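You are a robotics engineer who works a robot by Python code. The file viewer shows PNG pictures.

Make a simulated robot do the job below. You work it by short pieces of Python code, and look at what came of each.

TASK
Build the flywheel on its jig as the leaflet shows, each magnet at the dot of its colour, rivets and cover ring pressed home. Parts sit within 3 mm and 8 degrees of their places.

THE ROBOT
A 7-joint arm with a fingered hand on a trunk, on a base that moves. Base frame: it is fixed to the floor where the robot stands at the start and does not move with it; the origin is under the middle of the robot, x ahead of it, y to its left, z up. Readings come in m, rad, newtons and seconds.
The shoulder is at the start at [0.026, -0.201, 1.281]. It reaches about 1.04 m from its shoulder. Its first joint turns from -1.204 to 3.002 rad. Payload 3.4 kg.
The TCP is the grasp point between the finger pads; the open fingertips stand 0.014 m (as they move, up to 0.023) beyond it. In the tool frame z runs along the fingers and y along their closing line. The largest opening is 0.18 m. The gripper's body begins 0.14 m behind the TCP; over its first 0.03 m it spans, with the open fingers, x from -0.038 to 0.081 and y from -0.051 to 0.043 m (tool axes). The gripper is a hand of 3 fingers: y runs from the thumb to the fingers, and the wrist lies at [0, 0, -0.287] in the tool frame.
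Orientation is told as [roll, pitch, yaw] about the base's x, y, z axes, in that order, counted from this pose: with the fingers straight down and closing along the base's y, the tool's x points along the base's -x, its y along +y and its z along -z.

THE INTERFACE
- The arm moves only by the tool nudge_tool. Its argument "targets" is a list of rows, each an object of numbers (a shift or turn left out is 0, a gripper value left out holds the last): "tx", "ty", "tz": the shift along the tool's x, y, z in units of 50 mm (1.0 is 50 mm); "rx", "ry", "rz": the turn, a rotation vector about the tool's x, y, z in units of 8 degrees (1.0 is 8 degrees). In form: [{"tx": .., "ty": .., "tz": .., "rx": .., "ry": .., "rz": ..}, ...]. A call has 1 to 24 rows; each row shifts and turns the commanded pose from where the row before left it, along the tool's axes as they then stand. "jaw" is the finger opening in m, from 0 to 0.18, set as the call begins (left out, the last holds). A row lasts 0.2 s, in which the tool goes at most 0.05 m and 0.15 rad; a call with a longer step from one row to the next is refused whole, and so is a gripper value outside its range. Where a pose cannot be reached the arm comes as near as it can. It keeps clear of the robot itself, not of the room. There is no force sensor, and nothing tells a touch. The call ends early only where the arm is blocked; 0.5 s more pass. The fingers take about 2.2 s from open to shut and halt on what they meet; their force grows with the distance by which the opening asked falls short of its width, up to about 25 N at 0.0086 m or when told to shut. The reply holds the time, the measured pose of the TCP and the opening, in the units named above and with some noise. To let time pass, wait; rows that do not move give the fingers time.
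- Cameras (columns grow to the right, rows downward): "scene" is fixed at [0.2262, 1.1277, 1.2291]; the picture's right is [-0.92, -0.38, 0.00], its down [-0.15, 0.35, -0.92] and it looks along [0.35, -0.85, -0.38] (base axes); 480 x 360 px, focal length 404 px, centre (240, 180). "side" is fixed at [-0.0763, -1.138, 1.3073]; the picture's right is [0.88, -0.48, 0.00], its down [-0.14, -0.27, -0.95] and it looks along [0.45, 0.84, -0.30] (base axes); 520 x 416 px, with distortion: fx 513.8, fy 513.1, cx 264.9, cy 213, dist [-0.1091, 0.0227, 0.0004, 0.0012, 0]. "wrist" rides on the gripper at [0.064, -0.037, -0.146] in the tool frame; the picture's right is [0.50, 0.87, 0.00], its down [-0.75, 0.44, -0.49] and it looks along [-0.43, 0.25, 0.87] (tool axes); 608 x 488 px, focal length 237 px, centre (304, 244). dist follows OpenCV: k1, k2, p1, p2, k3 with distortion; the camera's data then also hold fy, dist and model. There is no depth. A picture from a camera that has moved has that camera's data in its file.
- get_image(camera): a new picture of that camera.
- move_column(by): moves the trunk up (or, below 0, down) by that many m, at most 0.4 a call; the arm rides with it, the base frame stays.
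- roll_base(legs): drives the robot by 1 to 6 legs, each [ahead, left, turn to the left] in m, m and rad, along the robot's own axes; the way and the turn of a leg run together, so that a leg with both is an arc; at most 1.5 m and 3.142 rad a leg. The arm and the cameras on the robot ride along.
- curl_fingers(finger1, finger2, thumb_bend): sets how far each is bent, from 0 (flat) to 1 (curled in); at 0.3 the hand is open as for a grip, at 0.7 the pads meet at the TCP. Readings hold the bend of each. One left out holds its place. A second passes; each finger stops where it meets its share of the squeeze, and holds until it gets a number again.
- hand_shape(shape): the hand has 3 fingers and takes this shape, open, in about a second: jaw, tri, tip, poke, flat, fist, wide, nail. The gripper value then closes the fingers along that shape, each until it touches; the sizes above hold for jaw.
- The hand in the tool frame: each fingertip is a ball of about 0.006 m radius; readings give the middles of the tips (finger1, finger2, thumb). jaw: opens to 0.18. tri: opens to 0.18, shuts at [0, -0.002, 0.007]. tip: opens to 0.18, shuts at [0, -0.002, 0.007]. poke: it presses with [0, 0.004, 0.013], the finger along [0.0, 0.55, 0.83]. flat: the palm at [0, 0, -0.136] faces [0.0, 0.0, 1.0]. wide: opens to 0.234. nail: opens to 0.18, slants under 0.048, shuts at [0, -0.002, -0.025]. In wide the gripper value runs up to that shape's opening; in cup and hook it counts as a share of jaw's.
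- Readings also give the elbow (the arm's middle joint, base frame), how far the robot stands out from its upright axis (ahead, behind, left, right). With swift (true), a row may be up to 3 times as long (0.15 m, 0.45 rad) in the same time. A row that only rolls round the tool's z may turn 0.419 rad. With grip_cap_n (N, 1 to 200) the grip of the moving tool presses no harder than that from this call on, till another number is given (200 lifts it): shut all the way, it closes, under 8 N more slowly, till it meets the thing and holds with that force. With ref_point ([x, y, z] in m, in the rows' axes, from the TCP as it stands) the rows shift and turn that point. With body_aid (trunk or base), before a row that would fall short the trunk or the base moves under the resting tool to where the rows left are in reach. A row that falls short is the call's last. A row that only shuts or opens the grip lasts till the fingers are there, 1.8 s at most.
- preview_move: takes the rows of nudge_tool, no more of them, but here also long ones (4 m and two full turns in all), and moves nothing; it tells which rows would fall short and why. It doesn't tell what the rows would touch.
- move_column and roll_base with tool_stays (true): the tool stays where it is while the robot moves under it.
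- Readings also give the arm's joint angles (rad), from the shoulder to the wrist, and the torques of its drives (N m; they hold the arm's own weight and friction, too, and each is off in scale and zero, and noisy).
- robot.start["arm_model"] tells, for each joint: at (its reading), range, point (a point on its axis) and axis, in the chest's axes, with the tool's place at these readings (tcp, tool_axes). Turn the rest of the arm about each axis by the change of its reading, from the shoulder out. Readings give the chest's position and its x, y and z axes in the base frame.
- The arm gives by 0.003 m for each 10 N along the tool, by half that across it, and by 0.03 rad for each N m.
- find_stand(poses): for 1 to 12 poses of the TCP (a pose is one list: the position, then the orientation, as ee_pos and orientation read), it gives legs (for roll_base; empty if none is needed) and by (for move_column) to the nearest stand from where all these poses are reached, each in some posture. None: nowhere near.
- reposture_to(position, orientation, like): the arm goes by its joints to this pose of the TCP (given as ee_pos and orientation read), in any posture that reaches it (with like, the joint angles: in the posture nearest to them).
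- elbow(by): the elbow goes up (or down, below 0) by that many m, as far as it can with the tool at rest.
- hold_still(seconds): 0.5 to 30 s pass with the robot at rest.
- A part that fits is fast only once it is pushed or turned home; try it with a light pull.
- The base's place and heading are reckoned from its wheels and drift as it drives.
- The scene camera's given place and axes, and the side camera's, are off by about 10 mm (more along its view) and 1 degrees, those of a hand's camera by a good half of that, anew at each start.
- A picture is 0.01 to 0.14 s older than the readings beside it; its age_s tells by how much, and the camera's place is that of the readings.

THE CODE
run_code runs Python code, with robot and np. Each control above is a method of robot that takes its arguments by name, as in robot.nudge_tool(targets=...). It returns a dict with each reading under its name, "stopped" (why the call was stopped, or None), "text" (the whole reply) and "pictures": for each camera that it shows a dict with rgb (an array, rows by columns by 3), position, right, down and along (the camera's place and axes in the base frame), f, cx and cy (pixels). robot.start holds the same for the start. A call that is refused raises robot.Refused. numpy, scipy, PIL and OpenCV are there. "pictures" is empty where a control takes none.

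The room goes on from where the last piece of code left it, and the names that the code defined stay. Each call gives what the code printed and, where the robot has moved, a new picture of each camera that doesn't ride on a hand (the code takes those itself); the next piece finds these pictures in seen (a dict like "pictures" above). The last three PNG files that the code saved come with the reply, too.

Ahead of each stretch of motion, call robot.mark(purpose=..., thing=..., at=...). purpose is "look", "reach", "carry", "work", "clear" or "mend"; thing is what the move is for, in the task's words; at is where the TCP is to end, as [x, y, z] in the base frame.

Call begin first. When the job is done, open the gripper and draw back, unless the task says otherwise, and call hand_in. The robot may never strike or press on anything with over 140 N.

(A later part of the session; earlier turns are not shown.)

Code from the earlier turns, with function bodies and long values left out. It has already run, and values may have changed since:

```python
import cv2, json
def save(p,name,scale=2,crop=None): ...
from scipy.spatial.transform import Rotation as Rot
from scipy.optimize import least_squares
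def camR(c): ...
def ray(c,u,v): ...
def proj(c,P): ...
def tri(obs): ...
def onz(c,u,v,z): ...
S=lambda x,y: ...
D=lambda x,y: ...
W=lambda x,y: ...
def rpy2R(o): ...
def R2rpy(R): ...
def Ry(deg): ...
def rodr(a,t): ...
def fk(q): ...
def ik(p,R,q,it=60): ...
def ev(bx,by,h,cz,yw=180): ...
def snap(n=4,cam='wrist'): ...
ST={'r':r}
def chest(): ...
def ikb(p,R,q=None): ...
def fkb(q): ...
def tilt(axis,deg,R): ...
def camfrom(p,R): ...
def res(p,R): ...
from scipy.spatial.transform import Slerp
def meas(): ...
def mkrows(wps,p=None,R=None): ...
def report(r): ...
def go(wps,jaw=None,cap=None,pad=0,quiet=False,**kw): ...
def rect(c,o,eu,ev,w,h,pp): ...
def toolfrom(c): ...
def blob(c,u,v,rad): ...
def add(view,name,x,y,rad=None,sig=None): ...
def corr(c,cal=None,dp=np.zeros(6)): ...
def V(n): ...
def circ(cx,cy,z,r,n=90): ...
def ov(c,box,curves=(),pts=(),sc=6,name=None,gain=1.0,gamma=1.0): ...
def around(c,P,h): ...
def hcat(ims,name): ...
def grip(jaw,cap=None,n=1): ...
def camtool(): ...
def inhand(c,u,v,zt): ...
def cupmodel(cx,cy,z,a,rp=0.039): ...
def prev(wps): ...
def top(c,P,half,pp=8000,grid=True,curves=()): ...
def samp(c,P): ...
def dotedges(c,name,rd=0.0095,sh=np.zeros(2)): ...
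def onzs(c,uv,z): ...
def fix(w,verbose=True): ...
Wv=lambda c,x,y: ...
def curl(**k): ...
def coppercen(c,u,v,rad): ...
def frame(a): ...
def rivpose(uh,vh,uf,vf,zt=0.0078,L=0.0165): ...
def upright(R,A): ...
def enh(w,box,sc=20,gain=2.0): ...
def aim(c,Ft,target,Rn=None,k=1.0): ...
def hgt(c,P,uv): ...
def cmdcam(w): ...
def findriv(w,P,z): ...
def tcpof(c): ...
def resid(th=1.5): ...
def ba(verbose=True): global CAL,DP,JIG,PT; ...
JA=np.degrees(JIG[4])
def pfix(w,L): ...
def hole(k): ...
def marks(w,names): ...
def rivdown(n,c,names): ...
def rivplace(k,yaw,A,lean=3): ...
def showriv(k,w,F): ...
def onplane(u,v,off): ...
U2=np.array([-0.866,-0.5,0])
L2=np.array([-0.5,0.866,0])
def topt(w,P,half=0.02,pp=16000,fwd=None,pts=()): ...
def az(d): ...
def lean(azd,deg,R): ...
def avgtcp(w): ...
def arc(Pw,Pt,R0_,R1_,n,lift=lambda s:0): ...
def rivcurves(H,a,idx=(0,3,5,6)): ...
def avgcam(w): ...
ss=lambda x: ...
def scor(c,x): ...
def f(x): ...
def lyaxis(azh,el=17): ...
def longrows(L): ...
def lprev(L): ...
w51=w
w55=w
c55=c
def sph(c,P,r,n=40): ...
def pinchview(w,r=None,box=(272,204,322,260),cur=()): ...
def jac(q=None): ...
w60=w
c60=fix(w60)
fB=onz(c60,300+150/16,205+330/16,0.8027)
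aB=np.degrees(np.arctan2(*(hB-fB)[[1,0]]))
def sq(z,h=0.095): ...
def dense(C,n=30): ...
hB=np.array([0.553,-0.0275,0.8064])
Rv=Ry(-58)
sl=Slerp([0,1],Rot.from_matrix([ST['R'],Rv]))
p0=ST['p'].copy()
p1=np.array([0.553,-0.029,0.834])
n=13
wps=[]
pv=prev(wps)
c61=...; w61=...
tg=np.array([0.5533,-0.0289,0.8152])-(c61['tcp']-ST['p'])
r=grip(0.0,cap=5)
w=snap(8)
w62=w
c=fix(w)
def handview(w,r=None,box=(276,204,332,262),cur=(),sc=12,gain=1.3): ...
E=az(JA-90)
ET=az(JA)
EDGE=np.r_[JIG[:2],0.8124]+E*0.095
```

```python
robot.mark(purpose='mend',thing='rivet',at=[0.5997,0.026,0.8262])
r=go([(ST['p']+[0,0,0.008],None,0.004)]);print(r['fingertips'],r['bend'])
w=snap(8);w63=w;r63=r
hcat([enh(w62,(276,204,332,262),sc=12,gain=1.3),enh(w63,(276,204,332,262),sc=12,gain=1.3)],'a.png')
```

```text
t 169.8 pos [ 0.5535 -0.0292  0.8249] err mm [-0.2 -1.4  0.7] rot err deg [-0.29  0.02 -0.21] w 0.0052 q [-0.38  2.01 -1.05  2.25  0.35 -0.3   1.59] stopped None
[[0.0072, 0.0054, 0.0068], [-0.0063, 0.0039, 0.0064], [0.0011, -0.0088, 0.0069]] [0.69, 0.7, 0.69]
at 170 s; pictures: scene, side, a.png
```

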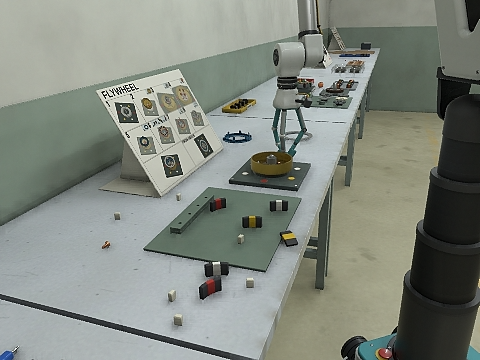

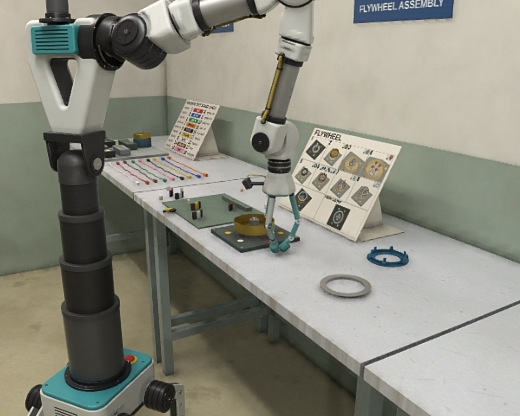

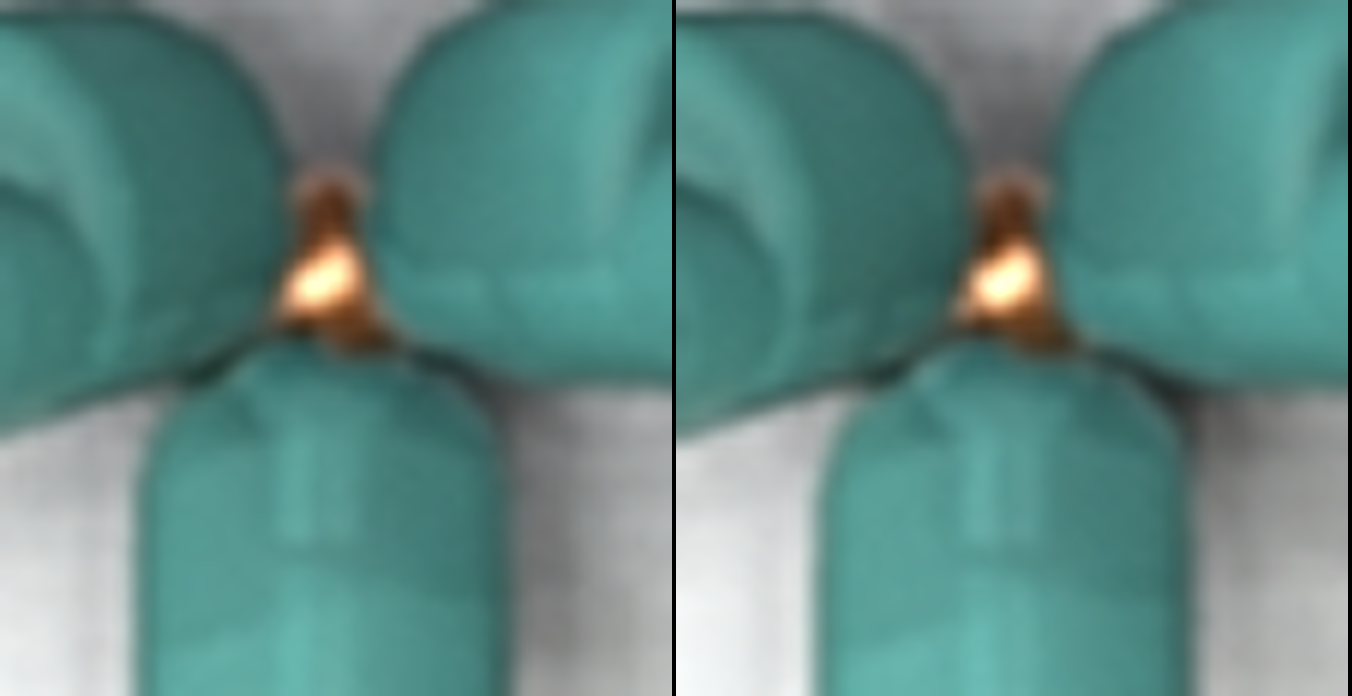

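```python
def mkrows(wps,p=None,R=None):
    """wps: list of (pos,R or None,step[m]) ; straight legs split in rows; pure rolls may be faster"""
    p=ST['p'].copy() if p is None else p;R=ST['R'].copy() if R is None else R;rows=[];poses=[]
    for w in wps:
        p1=np.array(w[0],float);R1=R if (len(w)<2 or w[1] is None) else w[1];st=w[2] if len(w)>2 else 0.045
        rv=Rot.from_matrix(R.T@R1).as_rotvec()
        pure=np.linalg.norm(p1-p)<1e-9 and np.linalg.norm(rv[:2])<1e-7
        n=max(1,int(np.ceil(max(np.linalg.norm(p1-p)/st,np.linalg.norm(rv)/(0.33 if pure else 0.145))-1e-9)))
        ps,Rs=p.copy(),R.copy()
        for i in range(1,n+1):
            pn=ps+(p1-ps)*i/n;Rn=Rs@Rot.from_rotvec(rv*i/n).as_matrix()
            t=R.T@(pn-p)/0.05;w_=Rot.from_matrix(R.T@Rn).as_rotvec()/np.radians(8)
            rows.append(dict(rz=float(w_[2])) if pure else dict(tx=float(t[0]),ty=float(t[1]),tz=float(t[2]),rx=float(w_[0]),ry=float(w_[1]),rz=float(w_[2])));p,R=pn,Rn;poses.append((p.copy(),R.copy()))
    return rows,poses
PV=U2*0.005+np.array([0,0,0.007])
RE=Ry(122.2);pe=EDGE-E*0.0118-RE@PV;pe[2]=0.8277;print(pe)
pm=np.array([0.556,-0.018,0.836])
wps=[(pm,Ry(-34),0.02),(pm,Ry(98)),(pe+[0,-0.012,0.009],Ry(120),0.012),(pe+[0,0,0.005],RE,0.007),(pe+[0,0,0.0015],RE,0.004)]
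pv=prev(wps);print(len(mkrows(wps)[0]),pv)
if pv.startswith('every'):
    r=go(wps,pad=1);print(r['fingertips'],r['bend'])
    w=snap(8);w64=w;r64=r;c=fix(w);c64=c;print(avgtcp(w))
    hcat([ov(c,(244,170,364,290),[dense(sq(0.8124))],sc=6,gain=1.3),enh(w,(276,204,332,262),sc=12,gain=1.3)],'a.png')
```

```text
[0.5597 0.0249 0.8277]
16 every row is in reach
fingertips at the last pose, as now bent (base frame): [[0.559, 0.014, 0.821], [0.553, 0.026, 0.821], [0.567, 0.028, 0.821]]
t 173.5 pos [0.5595 0.0234 0.8284] err mm [-0.2 -1.5 -0.8] rot err deg [-0.1   0.27 -0.22] w 0.0052 q [-0.87  2.3  -0.63  2.05 -1.05 -0.07  0.18] stopped None
[[0.0072, 0.0054, 0.0068], [-0.0063, 0.0039, 0.0064], [0.0011, -0.0088, 0.0069]] [0.69, 0.7, 0.69]
fix {'dYf': 48, 'dWf': 35, 'dWn': 17} dp [ 0.7  0.8  0.6  0.6 -0.9  0. ] rd 0.0089 rms 0.20 tcp [0.5601 0.0245 0.8275]
[0.5594 0.0235 0.8276]
at 174 s; pictures: scene, side, a.png
```

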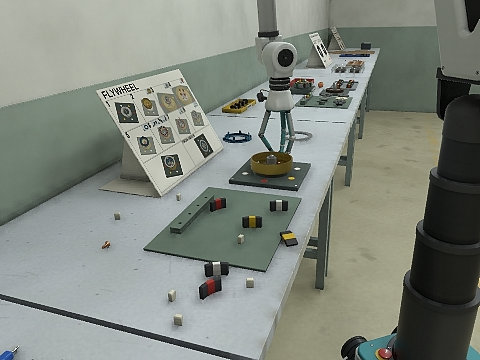

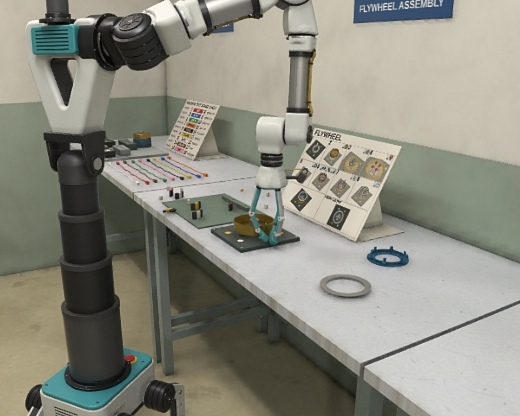

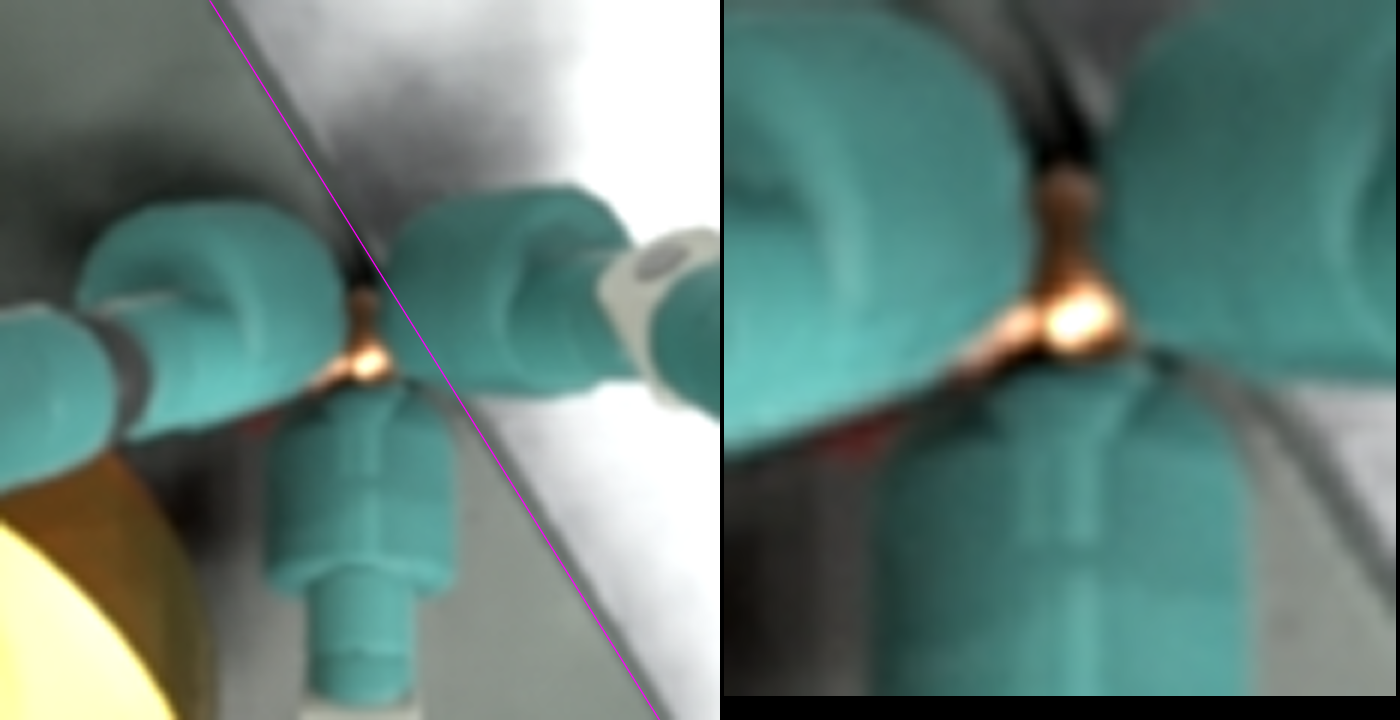

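```python
r=curl(finger1=0.66,finger2=0.683,thumb_bend=0.689)
w=snap(8);w65=w;r65=r;c=fix(w);c65=c;print(avgtcp(w),r['joint torques'])
hcat([handview(w),ov(c,(276,204,332,262),[dense(sq(0.8124))],sc=12,gain=1.3)],'a.png')
```

```text
t 174.5 pos [0.5591 0.0232 0.8284] err mm [-0.6 -1.7 -0.8] rot err deg [-0.16  0.37 -0.33] w 0.0081 q [-0.87  2.3  -0.63  2.05 -1.05 -0.07  0.18] stopped None
tips [[0.0127, 0.0072, 0.0067], [-0.0089, 0.005, 0.0073], [-0.0003, -0.0109, 0.0081]] [0.66, 0.68, 0.68]
fix {'dYf': 48, 'dWf': 35, 'dWn': 17} dp [ 0.7  0.9  0.6  0.6 -1.  -0.2] rd 0.0089 rms 0.18 tcp [0.5598 0.0244 0.8274]
[0.559  0.0233 0.8276] [10.79, 10.45, 0.35, 1.99, -0.13, 0.1, -0.07]
at 175 s; pictures: scene, side, a.png
```

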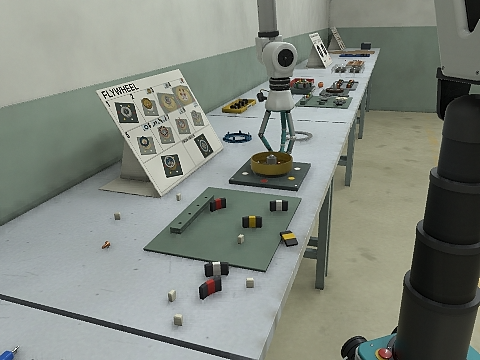

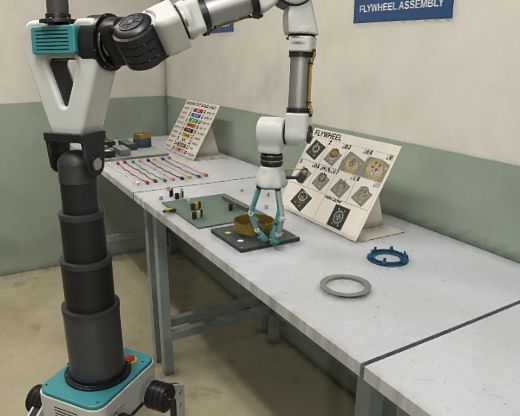

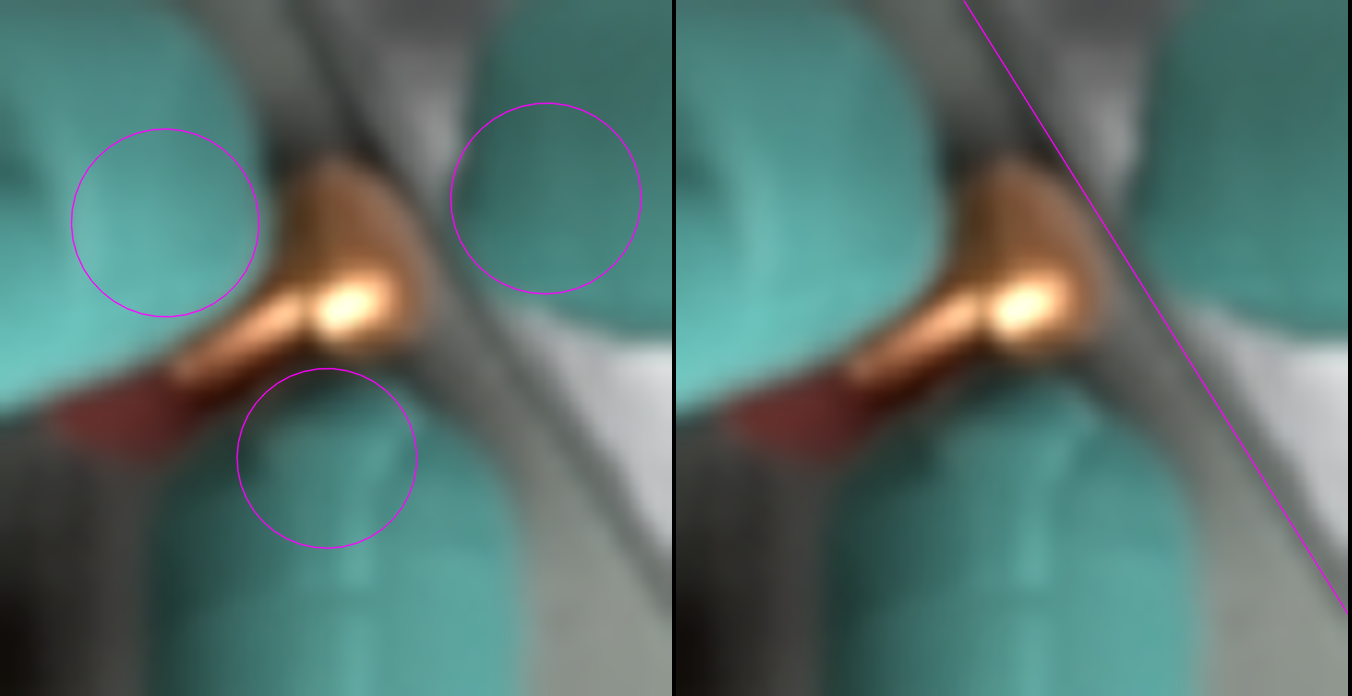

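```python
hB=onz(c65,305.2,225.3,0.8182);print('head s',(hB-EDGE)@E*1000)
PV=U2*0.0053+np.array([0,0,0.0073])
Pw=ST['p']+ST['R']@PV;print('pivot s,h',(c65['tcp']+c65['Rt']@PV-EDGE)@np.array([E,[0,0,1]]).T*1000)
RT=lean(272.2,31,RE)
wps=[(p+[0,0,-0.0004*(i+1)/7],R,0.05) for i,(p,R) in enumerate(arc(Pw,PV,ST['R'],RT,7))]
pv=prev(wps);print(len(mkrows(wps)[0]),pv)
if pv.startswith('every'):
    r=go(wps,pad=1);print(r['fingertips'],r['bend'],r['joint torques'])
    w=snap(8);w66=w;r66=r;c=fix(w);c66=c;print(avgtcp(w))
    for t in np.array(r['fingertips']): print('tip s,t,h',(c['tcp']+c['Rt']@t-EDGE)@np.array([E,ET,[0,0,1]]).T*1000)
    hcat([handview(w),ov(c,(276,204,332,262),[dense(sq(0.8124))]+rivcurves(hB,lyaxis(272,19)),sc=12,gain=1.3)],'a.png')
```

```text
head s -3.835915530311796
pivot s,h [-11.5536   7.696 ]
7 every row is in reach
fingertips at the last pose, as now bent (base frame): [[0.559, 0.011, 0.81], [0.55, 0.028, 0.821], [0.569, 0.029, 0.82]]
t 177.3 pos [0.5594 0.0197 0.8237] err mm [-0.4 -2.2 -1.3] rot err deg [-0.29 -0.03  0.19] w 0.0075 q [ 0.96  1.89 -2.17  1.89 -0.28  0.36 -1.26] stopped None
[[0.0127, 0.0072, 0.0067], [-0.0089, 0.005, 0.0073], [-0.0001, -0.0098, 0.0071]] [0.66, 0.68, 0.68] [-2.12, 10.83, 5.49, 2.06, -0.03, 0.41, -0.01]
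fix {'dYf': 48, 'dWf': 34} dp [-0.2  0.3  0.5 -3.1  0.1 -1.1] rd 0.0090 rms 0.25 tcp [0.56   0.021  0.8242]
[0.5597 0.0203 0.8238]
tip s,t,h [ 6.3243  0.2581 -1.4171]
tip s,t,h [-11.0348  -8.6612   8.1073]
tip s,t,h [-10.7774   8.5532   8.1636]
at 177 s; pictures: scene, side, a.png
```

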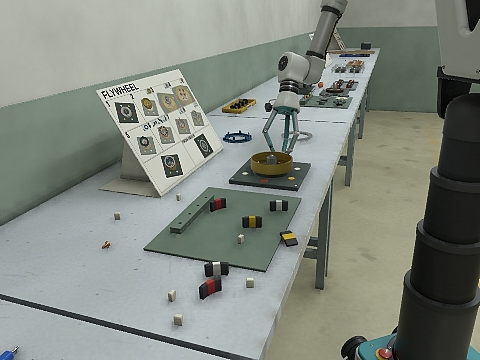

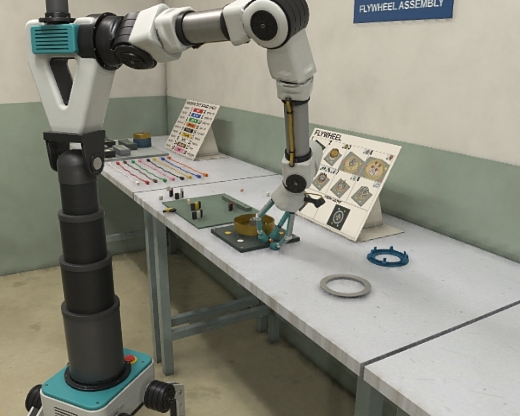

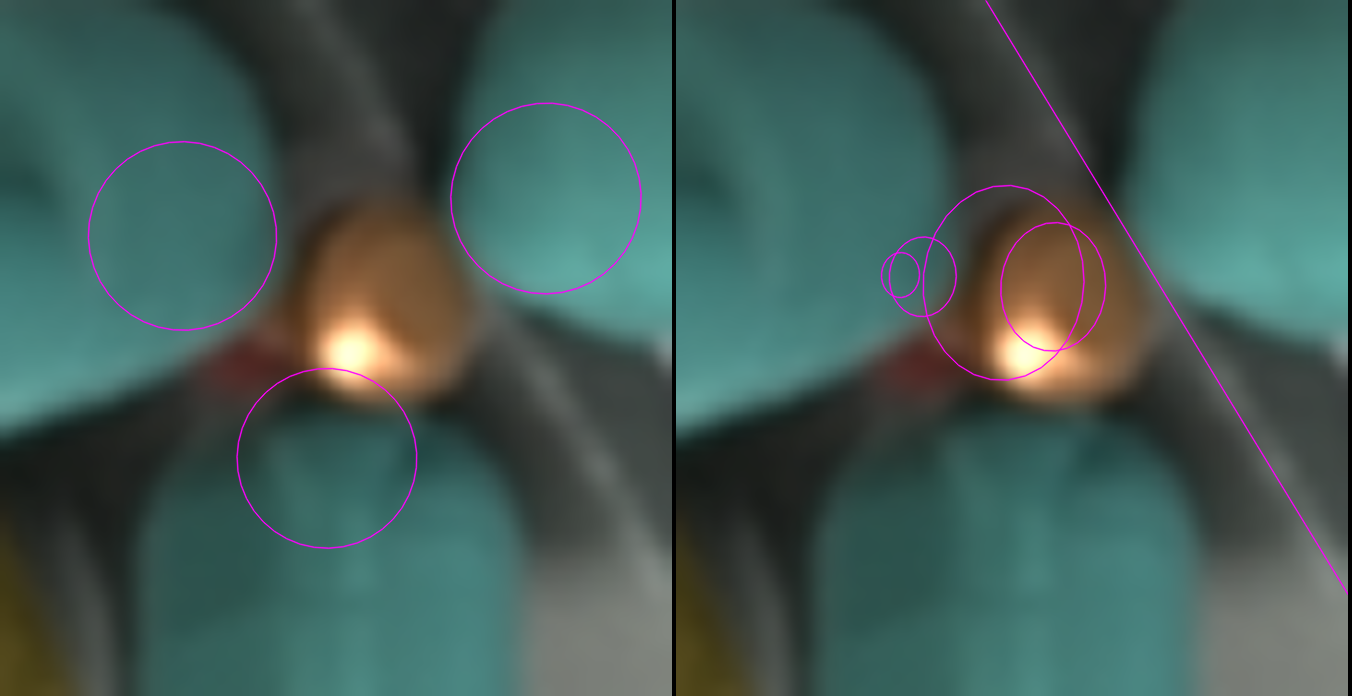

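```python
ims=[]
for hh,el,a in [(0.0058,19,272),(0.0058,19,285),(0.004,5,272)]:
    hx=onz(c66,308.0,229.0,0.8124+hh);print((hx-EDGE)@np.array([E,ET,[0,0,1]]).T*1000)
    ims.append(ov(c66,(286,210,326,246),[dense(sq(0.8124))]+rivcurves(hx,lyaxis(a,el)),sc=13,gain=2.0,gamma=0.8))
hcat(ims,'a.png');save(w66,'b.png')
sd=snap(8,'side');hcat([enh(sd,(255,225,300,265),sc=20,gain=1.2)],'c.png')
```

```text
[-2.0461  0.1123  5.8   ]
[-2.0461  0.1123  5.8   ]
[-3.7509 -0.941   4.    ]
at 177 s; pictures: a.png, b.png, c.png
```

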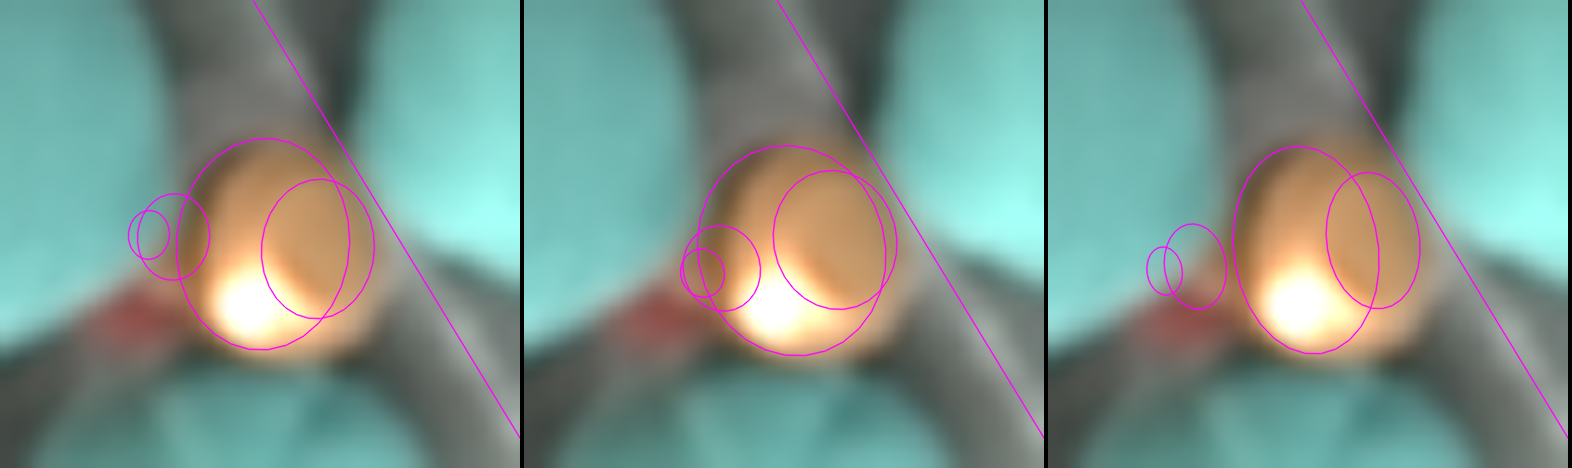

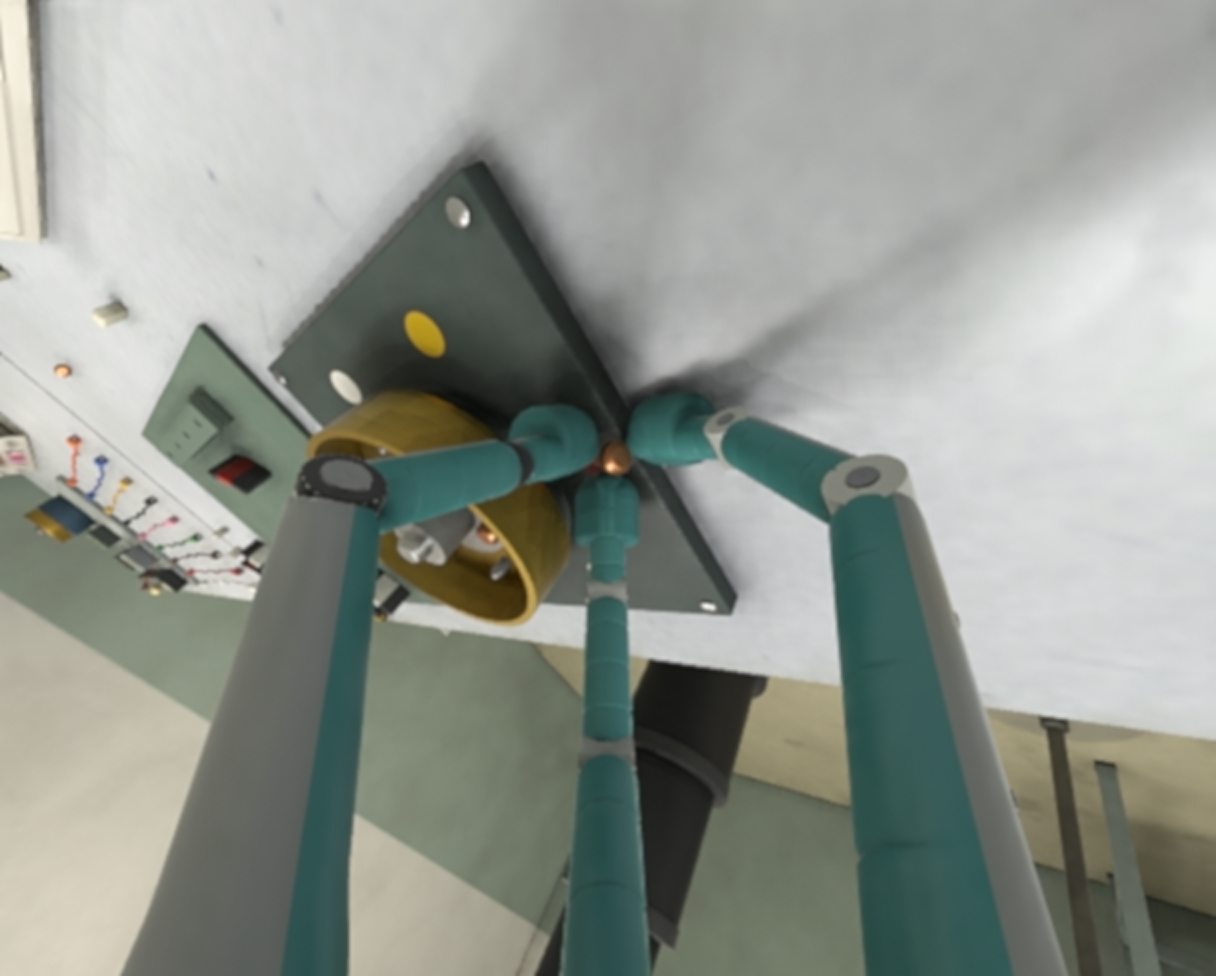

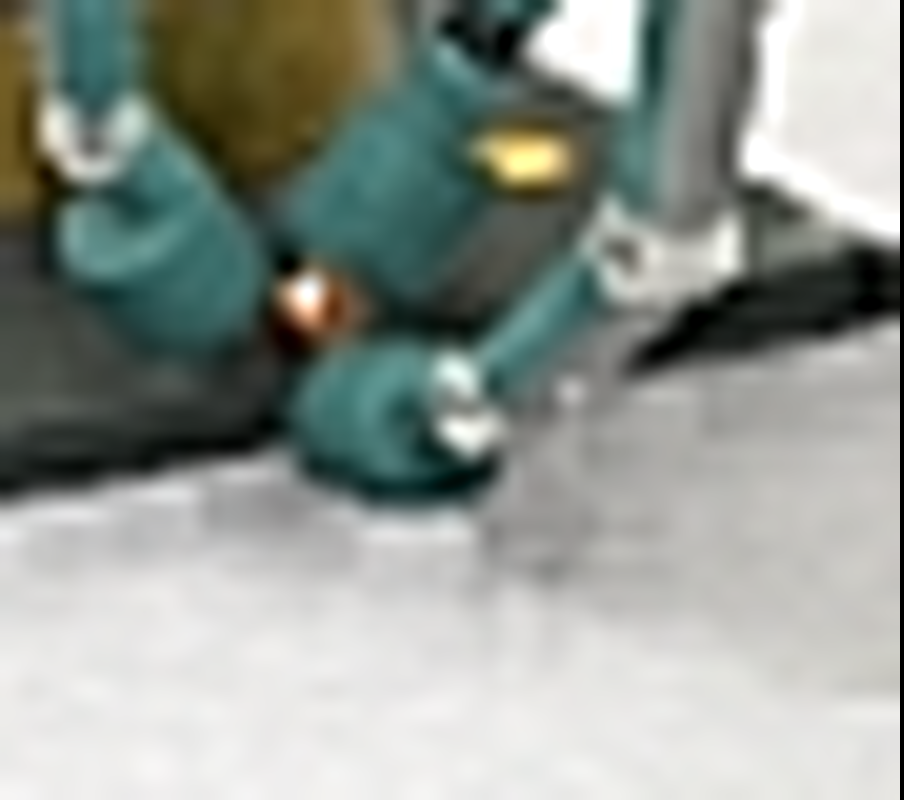

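```python
r=go([(ST['p']+E*0.0015+[0,0,-0.0017],None,0.002)],quiet=True)
r=grip(0.0,cap=4)
w=snap(8);w67=w;r67=r;c=fix(w);c67=c;print(avgtcp(w),r['joint torques'])
def tipsE(c,r):
    for t in np.array(r['fingertips']): print('tip s,t,h',((c['tcp']+c['Rt']@t-EDGE)@np.array([E,ET,[0,0,1]]).T*1000).round(1))
tipsE(c,r)
hcat([handview(w,gain=1.8),ov(c,(276,204,332,262),[dense(sq(0.8124))],sc=12,gain=1.8)],'a.png')
sd=snap(8,'side');hcat([enh(sd,(255,225,300,265),sc=16,gain=1.2)],'c.png')
```

```text
t 179.1 pos [0.5585 0.0195 0.8238] err mm [-1.3 -0.9  0.5] rot err deg [-0.18  0.11  0.1 ] w 0.0078 q [ 0.96  1.89 -2.18  1.88 -0.27  0.37 -1.27] stopped None
tips [[0.0096, 0.006, 0.0067], [-0.0088, 0.0049, 0.0078], [-0.0006, -0.0076, 0.0077]] [0.67, 0.69, 0.69]
fix {'dYf': 48, 'dWf': 34} dp [-0.7  0.4  0.6 -3.4  0.4  0.5] rd 0.0091 rms 0.26 tcp [0.5591 0.0195 0.8235]
[0.5592 0.0195 0.8235] [-1.6, 10.68, 4.43, 1.56, 0.09, -0.02, -0.08]
tip s,t,h [ 5.  -1.2 -0.4]
tip s,t,h [-9.8 -9.5  7. ]
tip s,t,h [-9.   5.5  6.7]
at 179 s; pictures: scene, side, a.png, c.png
```

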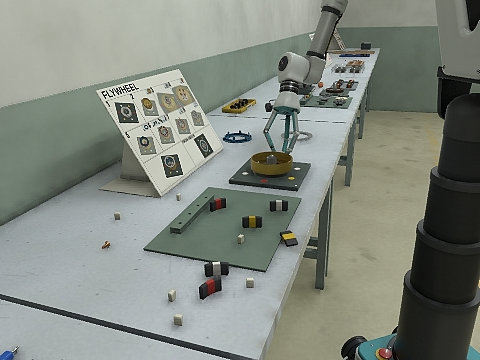

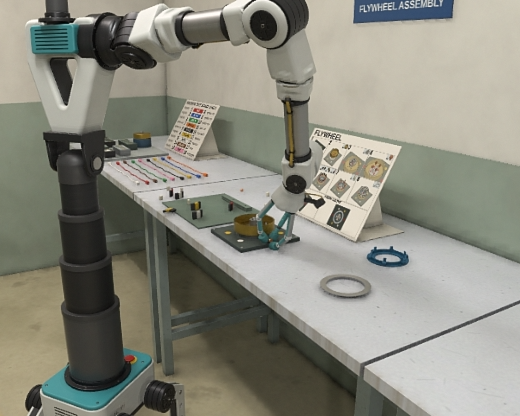

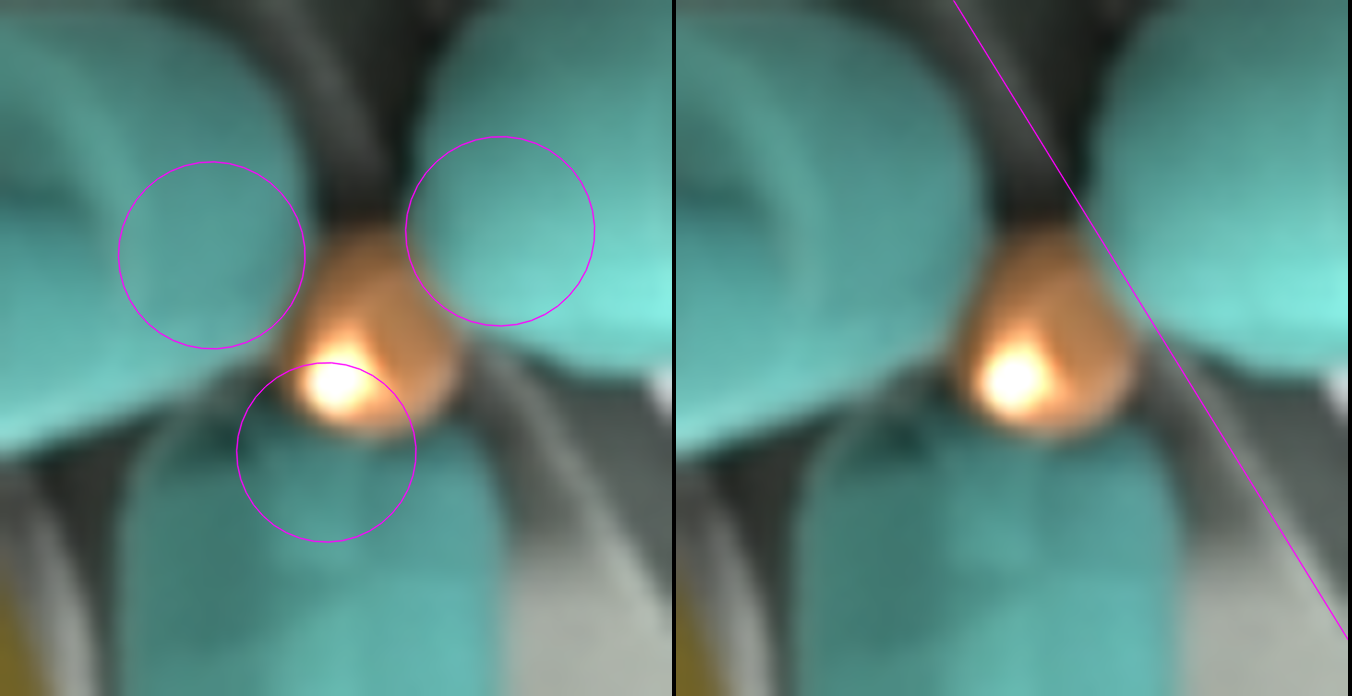

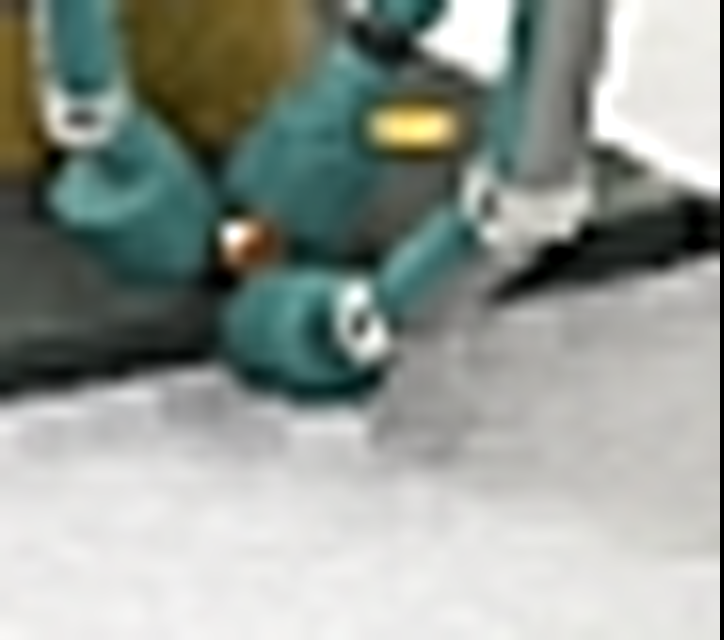

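```python
p0=ST['p'].copy()
r=go([(p0+E*0.0045+[0,0,0.0005],None,0.0012),(p0+E*0.008+[0,0,0.005],None,0.002)],pad=1);print(r['fingertips'],r['bend'])
w=snap(8);w68=w;r68=r;c=fix(w);c68=c;print(avgtcp(w),r['joint torques']);tipsE(c,r)
hcat([handview(w,gain=1.8),ov(c,(276,204,332,262),[dense(sq(0.8124))],sc=12,gain=1.8)],'a.png')
sd=snap(8,'side');hcat([enh(sd,(255,225,300,265),sc=16,gain=1.2)],'c.png')
```

```text
t 180.9 pos [0.5597 0.0111 0.8277] err mm [-0.5 -1.3 -0.6] rot err deg [-0.41 -0.05  0.16] w 0.0046 q [ 0.96  1.91 -2.17  1.88 -0.28  0.39 -1.27] stopped None
[[0.0098, 0.0053, 0.0078], [-0.0088, 0.0049, 0.0078], [-0.0006, -0.0076, 0.0077]] [0.68, 0.69, 0.69]
fix {'dYf': 48, 'dWf': 34, 'dWn': 17} dp [-0.4  0.4  0.1 -1.1 -0.5 -1.9] rd 0.0091 rms 0.32 tcp [0.5607 0.0115 0.8269]
[0.5603 0.0111 0.8273] [-2.53, 11.99, 5.39, 2.65, -0.01, 0.42, 0.02]
tip s,t,h [12.2  0.8  2.1]
tip s,t,h [-1.8 -8.2 10.4]
tip s,t,h [-1.   6.7 10.1]
at 181 s; pictures: scene, side, a.png, c.png
```

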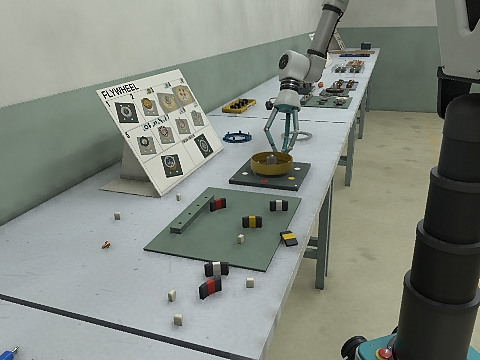

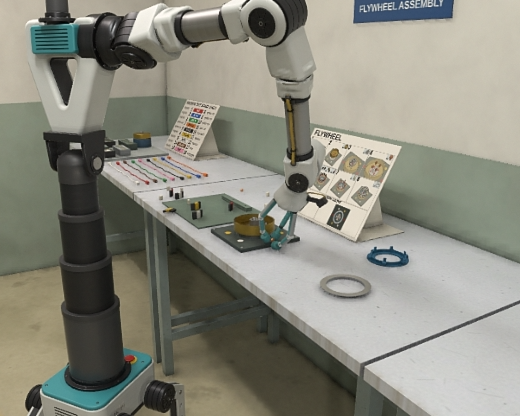

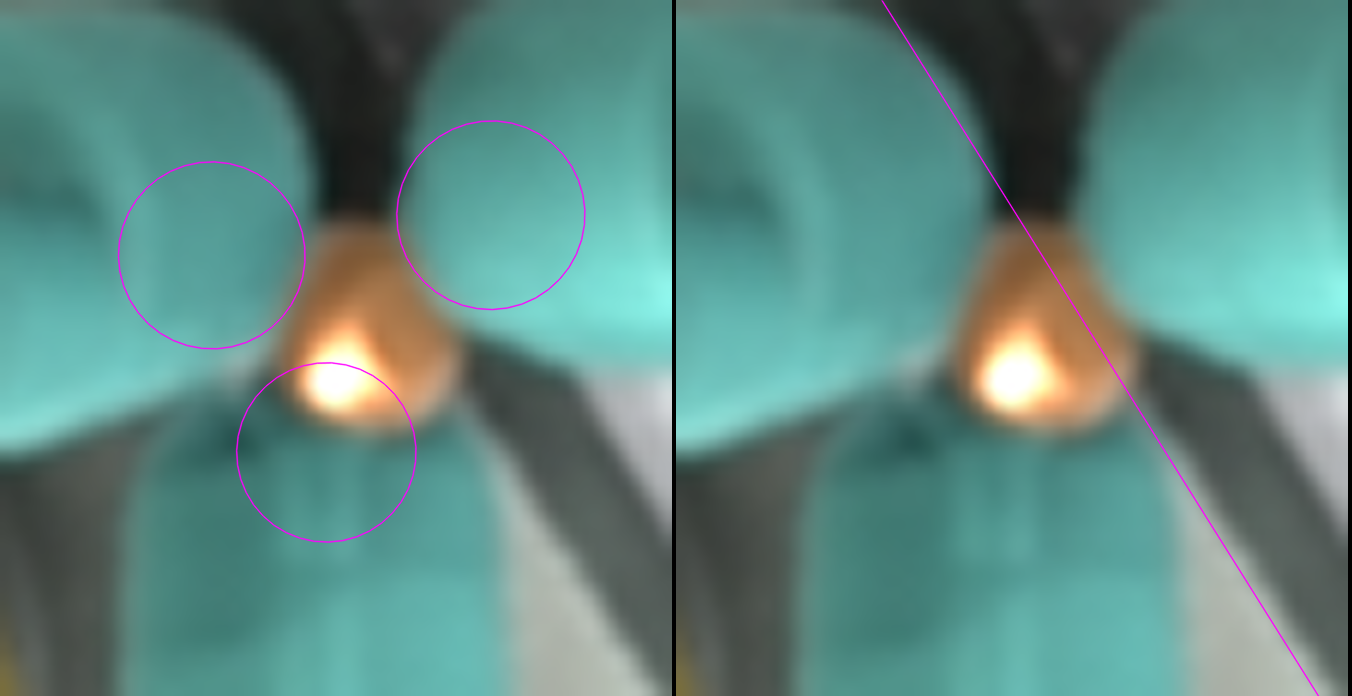

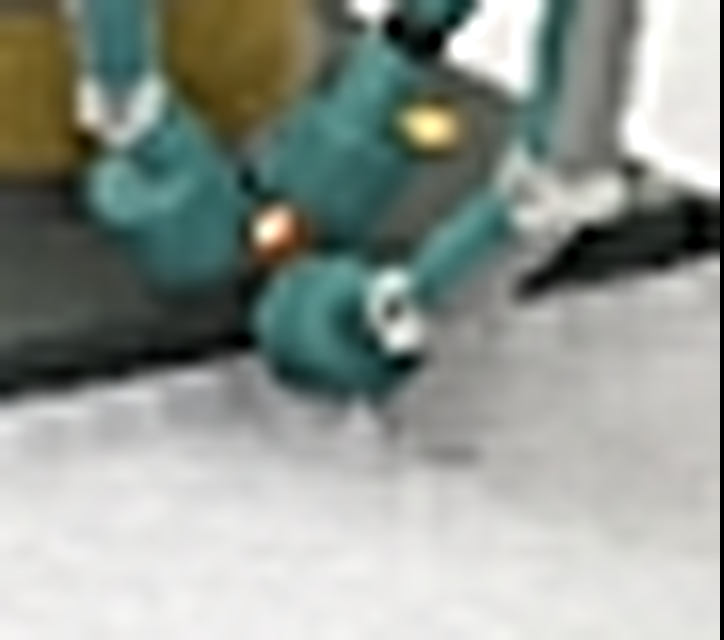

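```python
from scipy.spatial import ConvexHull
def cmask(w,box):
    x0,y0,x1,y1=box;im=w['rgb'][y0:y1,x0:x1].astype(float)
    return im
def hullsd(uv,X):
    h=ConvexHull(uv);return (X@h.equations[:,:2].T+h.equations[:,2]).max(1)
def rivparts(H,a,g):
    rh,hh,rr,rs,Ls,lt,rt=g  # head radius, height, top rounding, shank radius, length, taper length, tip radius; H = middle of the head
    a,e1,e2=frame(np.array(a,float));t=np.linspace(0,2*np.pi,24,endpoint=False)[:,None];ring=lambda z,r:H+a*z+r*(np.cos(t)*e1+np.sin(t)*e2)
    head=np.vstack([ring(hh/2,rh)]+[ring(-hh/2+rr-rr*np.sin(k),rh-rr+rr*np.cos(k)) for k in (0,0.5,1.05,np.pi/2)])
    sh=np.vstack([ring(hh/2,rs),ring(hh/2+Ls-lt,rs),ring(hh/2+Ls,rt)]);return head,sh
def rivsd(c,H,a,g,X):
    return np.minimum(*[hullsd(proj(c,P),X) for P in rivparts(H,a,g)])
def edgepts(w,u,v,rad,thr=0.5,up=6):
    x0,y0=int(u-rad),int(v-rad);im=w['rgb'][y0:y0+2*rad,x0:x0+2*rad].astype(np.float32)
    im=cv2.resize(im,None,fx=up,fy=up,interpolation=cv2.INTER_CUBIC)
    k=(im[...,0]-im[...,2])/(im.sum(2)/3+25);m=(k>thr).astype(np.uint8)
    cs,_=cv2.findContours(m,cv2.RETR_EXTERNAL,cv2.CHAIN_APPROX_NONE);C=max(cs,key=len)[:,0][::4]
    return (C+0.5)/up+[x0,y0]
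DATA=[(fix(w51,False),w51,np.array([0.4122,0.1689,0.8057]),4),(c55,w55,np.array([0.561,-0.0745,0.8057]),308),(c60,w60,np.array([0.553,-0.0275,0.8057]),92),(c61,w61,np.array([0.5533,-0.0278,0.8057]),92)]
EP=[]
for c,w,h,a in DATA:
    uv=proj(c,h+lyaxis(a)*0.005)[0];EP.append(edgepts(w,uv[0],uv[1],17,thr=0.25))
def lypose(x,g):
    rh,hh,rr,rs,Ls,lt,rt=g;el=max(np.arctan2(rh-rs,Ls-lt),np.arctan2(rh-rt,Ls)) if False else min(np.arctan2(rh-rs,Ls-lt),np.arctan2(rh-rt,Ls))
    return np.array([x[0],x[1],0.8005+rh*np.cos(el)+hh/2*np.sin(el)]),lyaxis(x[2],np.degrees(el)),el
def f(x):
    g=x[:7];e=[]
    for i,(c,w,h,a) in enumerate(DATA):
        H,A,el=lypose(x[7+3*i:10+3*i],g);e.append(rivsd(c,H,A,g,EP[i]))
    return np.r_[np.concatenate(e)/0.4,(g[2]-0.0015)/0.001,(g[6]-0.0012)/0.0005]
x0=np.r_[0.0056,0.005,0.0015,0.0024,0.0115,0.0028,0.0012,np.concatenate([[h[0],h[1],a] for c,w,h,a in DATA])]
so=least_squares(f,x0,x_scale=np.r_[[0.001]*7,[0.001,0.001,5]*4],loss='soft_l1');G=so.x[:7];print(G*1000,np.degrees(lypose(so.x[7:10],G)[2]),np.sqrt(np.mean(so.fun**2))*0.4,so.x[7:].reshape(-1,3))
def rivshow(c,H,A,g,box,E_=None,sc=12,gain=1.2):
    im=ov(c,box,sc=sc,gain=gain)
    for P in rivparts(H,A,g):
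        uv=(proj(c,P)-box[:2])*sc;cv2.polylines(im,[uv[ConvexHull(uv).vertices].astype(np.int32)],True,(255,0,255),1,cv2.LINE_AA)
    if E_ is not None:
        for q in (E_-box[:2])*sc: cv2.circle(im,(int(q[0]),int(q[1])),1,(0,255,0),-1)
    return im
ims=[]
for i,(c,w,h,a) in enumerate(DATA):
    H,A,el=lypose(so.x[7+3*i:10+3*i],G);m=EP[i].mean(0).astype(int);ims.append(rivshow(c,H,A,G,np.array([m[0]-16,m[1]-16,m[0]+16,m[1]+16]),EP[i]))
hcat(ims,'a.png')
```

```text
[ 5.2637  4.7387  2.0577  2.5845 11.0154  2.1577  1.4287] 16.829096168756056 0.4460454862801957 [[  0.4126   0.1691   3.4297]
 [  0.561   -0.0746 306.8469]
 [  0.5537  -0.0279  93.0638]
 [  0.5534  -0.0275  90.6967]]
at 181 s; pictures: a.png
```

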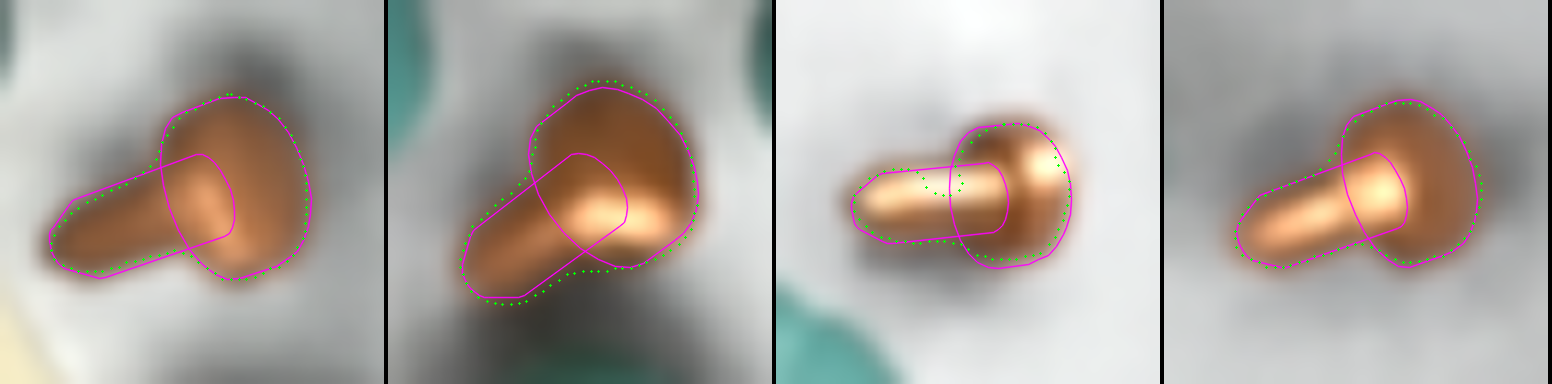

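```python
G=np.array([0.00535,0.0048,0.002,0.00255,0.0112,0.0022,0.0014])
def sdf(P,H,a,g):
    rh,hh,rr,rs,Ls,lt,rt=g;d=P-H;z=d@a;r_=np.linalg.norm(d-z*a)
    def box(r_,z,R_,h_,ro): 
        q=np.array([r_-(R_-ro),abs(z)-(h_-ro)]);return np.linalg.norm(np.maximum(q,0))+min(q.max(),0)-ro
    return box(r_,z,rh,hh/2,rr*0.6 if z<0 else 0),box(r_,z-hh/2-Ls/2,rs,Ls/2,0)
def axis(al,be): 
    al,be=np.radians([al,be]);return np.cos(be)*(np.cos(al)*U2+np.sin(al)*np.array([0,0,1.]))+np.sin(be)*L2
def teald(w,X):
    im=cv2.GaussianBlur(w['rgb'].astype(np.float32),(0,0),0.7);return im
ct=camtool();E68=edgepts(w68,307,231,14,thr=0.22)
# keep the parts of the outline that are the head's own (not the edge of a finger in front of it)
ang=np.degrees(np.arctan2(E68[:,1]-231.5,E68[:,0]-307))
keep=((ang>-5)&(ang<160))|((ang>-110)&(ang<-80))
T68=(np.array(r67['fingertips'])+np.array(r68['fingertips']))/2
def fitriv(Ek,Eall,T,x0,Re=0.0048,fixal=None):
    def f(x):
        H=x[:3];A=axis(x[3] if fixal is None else fixal,x[4]);TT=T+x[5:14].reshape(3,3);e=[rivsd(ct,H,A,G,Ek)/0.5*np.sqrt(8/len(Ek)),np.maximum(rivsd(ct,H,A,G,Eall),0)/0.5*np.sqrt(8/len(Eall))]
        d=np.array([sdf(t,H,A,G) for t in TT]);e+=[(d.min(1)-Re)/0.0004,np.maximum(d[1:,0]-Re-0.0005,0)/0.0005,np.maximum(d[1:,1]-Re-0.0005,0)/0.0005,x[5:14]/0.0006,[(x[3]-x0[3])/12,x[4]/15]]
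        return np.concatenate(e)
    s=least_squares(f,np.r_[x0,np.zeros(9)],x_scale=np.r_[[0.001]*3,5,5,[0.001]*9]);H=s.x[:3];A=axis(s.x[3] if fixal is None else fixal,s.x[4]);return H,A,s
ims=[];B3=np.array([U2,L2,[0,0,1.]])
for al in (None,40,50,60,70):
    H,A,s_=fitriv(E68[keep],E68,T68,np.r_[0.002,0.001,0.003,52,0],fixal=al);F=H+A*(G[1]/2+G[4])
    print(al,'cost %.1f'%s_.cost,'H',(B3@H*1000).round(1),'al,be',s_.x[3:5].round(1),'F',(B3@F*1000).round(1),(np.array([sdf(t,H,A,G) for t in T68])*1000).round(1).tolist())
    ims.append(rivshow(dict(ct,rgb=w68['rgb']),H,A,G,np.array([288,214,322,246]),E68[keep],sc=10,gain=1.7))
print(T68@B3.T*1000)
hcat(ims,'a.png')
```

```text
None cost 13.2 H [-2.4  0.8  3.3] al,be [56.6  0.3] F [ 5.1  0.9 14.7] [[4.2, 8.0], [6.5, 6.1], [5.5, 5.3]]
40 cost 14.1 H [-2.5  1.1  4.2] al,be [52.   1.1] F [ 7.9  1.4 12.9] [[4.1, 9.0], [6.4, 5.1], [5.5, 5.2]]
50 cost 13.5 H [-2.4  1.   3.7] al,be [52.  0.] F [ 6.3  1.  14.1] [[4.0, 8.4], [6.4, 5.7], [5.5, 5.2]]
60 cost 12.1 H [-2.3  1.1  3.6] al,be [52.  -4.2] F [ 4.5  0.1 15.4] [[4.3, 8.0], [5.8, 6.6], [5.5, 5.2]]
70 cost 11.7 H [-2.1  0.9  3.4] al,be [52.   0.2] F [ 2.5  0.9 16.2] [[4.6, 7.6], [5.9, 6.9], [5.0, 6.0]]
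[[-11.2252   0.0429   7.25  ]
 [  5.1708   8.6434   7.8   ]
 [  4.3196  -6.2816   7.7   ]]
at 181 s; pictures: a.png
```

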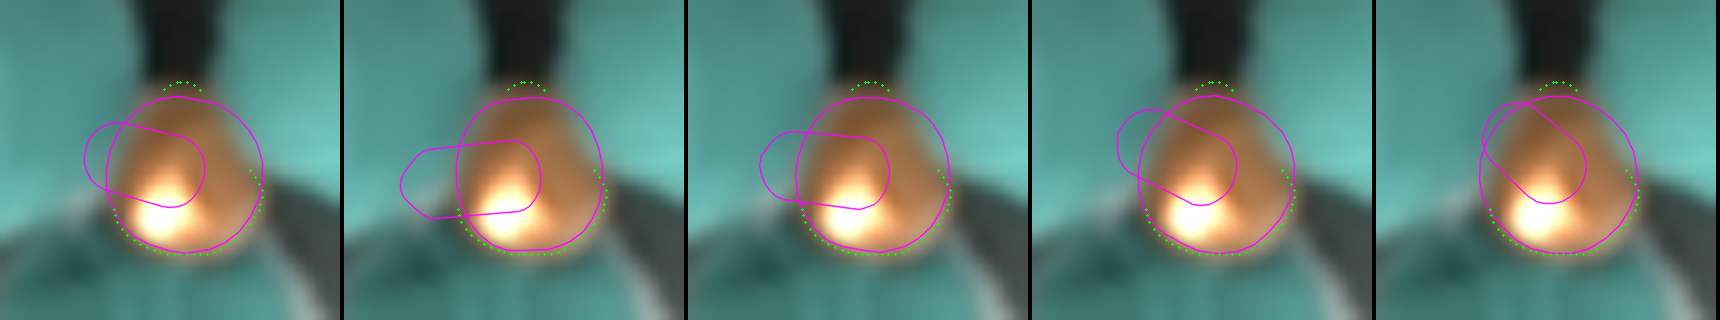

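```python
p0=ST['p'].copy();sl=Slerp([0,1],Rot.from_matrix([ST['R'],Ry(115)]));p1=np.array([0.575,-0.035,0.8275])
wps=[(p0+(p1-p0)*(i/6)+[0,0,0.004*np.sin(np.pi*i/6)],sl(i/6).as_matrix(),0.05) for i in range(1,7)]
pv=prev(wps);print(pv)
if pv.startswith('every'):
    r=go(wps);print(r['fingertips'],r['bend'])
    w=snap(8);w69=w;r69=r
    r=curl(finger1=0.02)
    w=snap(8);w70=w;r70=r
    hcat([handview(w69,r69),handview(w70,r70)],'a.png')
```

```text
every row is in reach
fingertips at the last pose, as now bent (base frame): [[0.574, -0.048, 0.819], [0.568, -0.031, 0.82], [0.582, -0.033, 0.82]]
t 183.4 pos [ 0.5746 -0.0361  0.8271] err mm [-0.4 -1.1 -0.4] rot err deg [-0.07  0.16 -0.01] w 0.0044 q [-0.51  2.05 -0.83  1.93 -1.25  0.17  0.24] stopped None
[[0.0093, 0.0053, 0.0073], [-0.0088, 0.0049, 0.0078], [-0.0006, -0.0076, 0.0077]] [0.68, 0.69, 0.69]
t 184.7 pos [ 0.5745 -0.0361  0.8273] err mm [-0.5 -1.1 -0.2] rot err deg [ 0.03  0.2  -0.01] w 0.0205 q [-0.51  2.05 -0.83  1.93 -1.25  0.17  0.24] stopped None
tips [[0.0277, 0.0161, 0.0109], [-0.004, 0.0021, 0.006], [0.0, -0.0053, 0.0066]] [0.58, 0.71, 0.71]
at 185 s; pictures: scene, side, a.png
```

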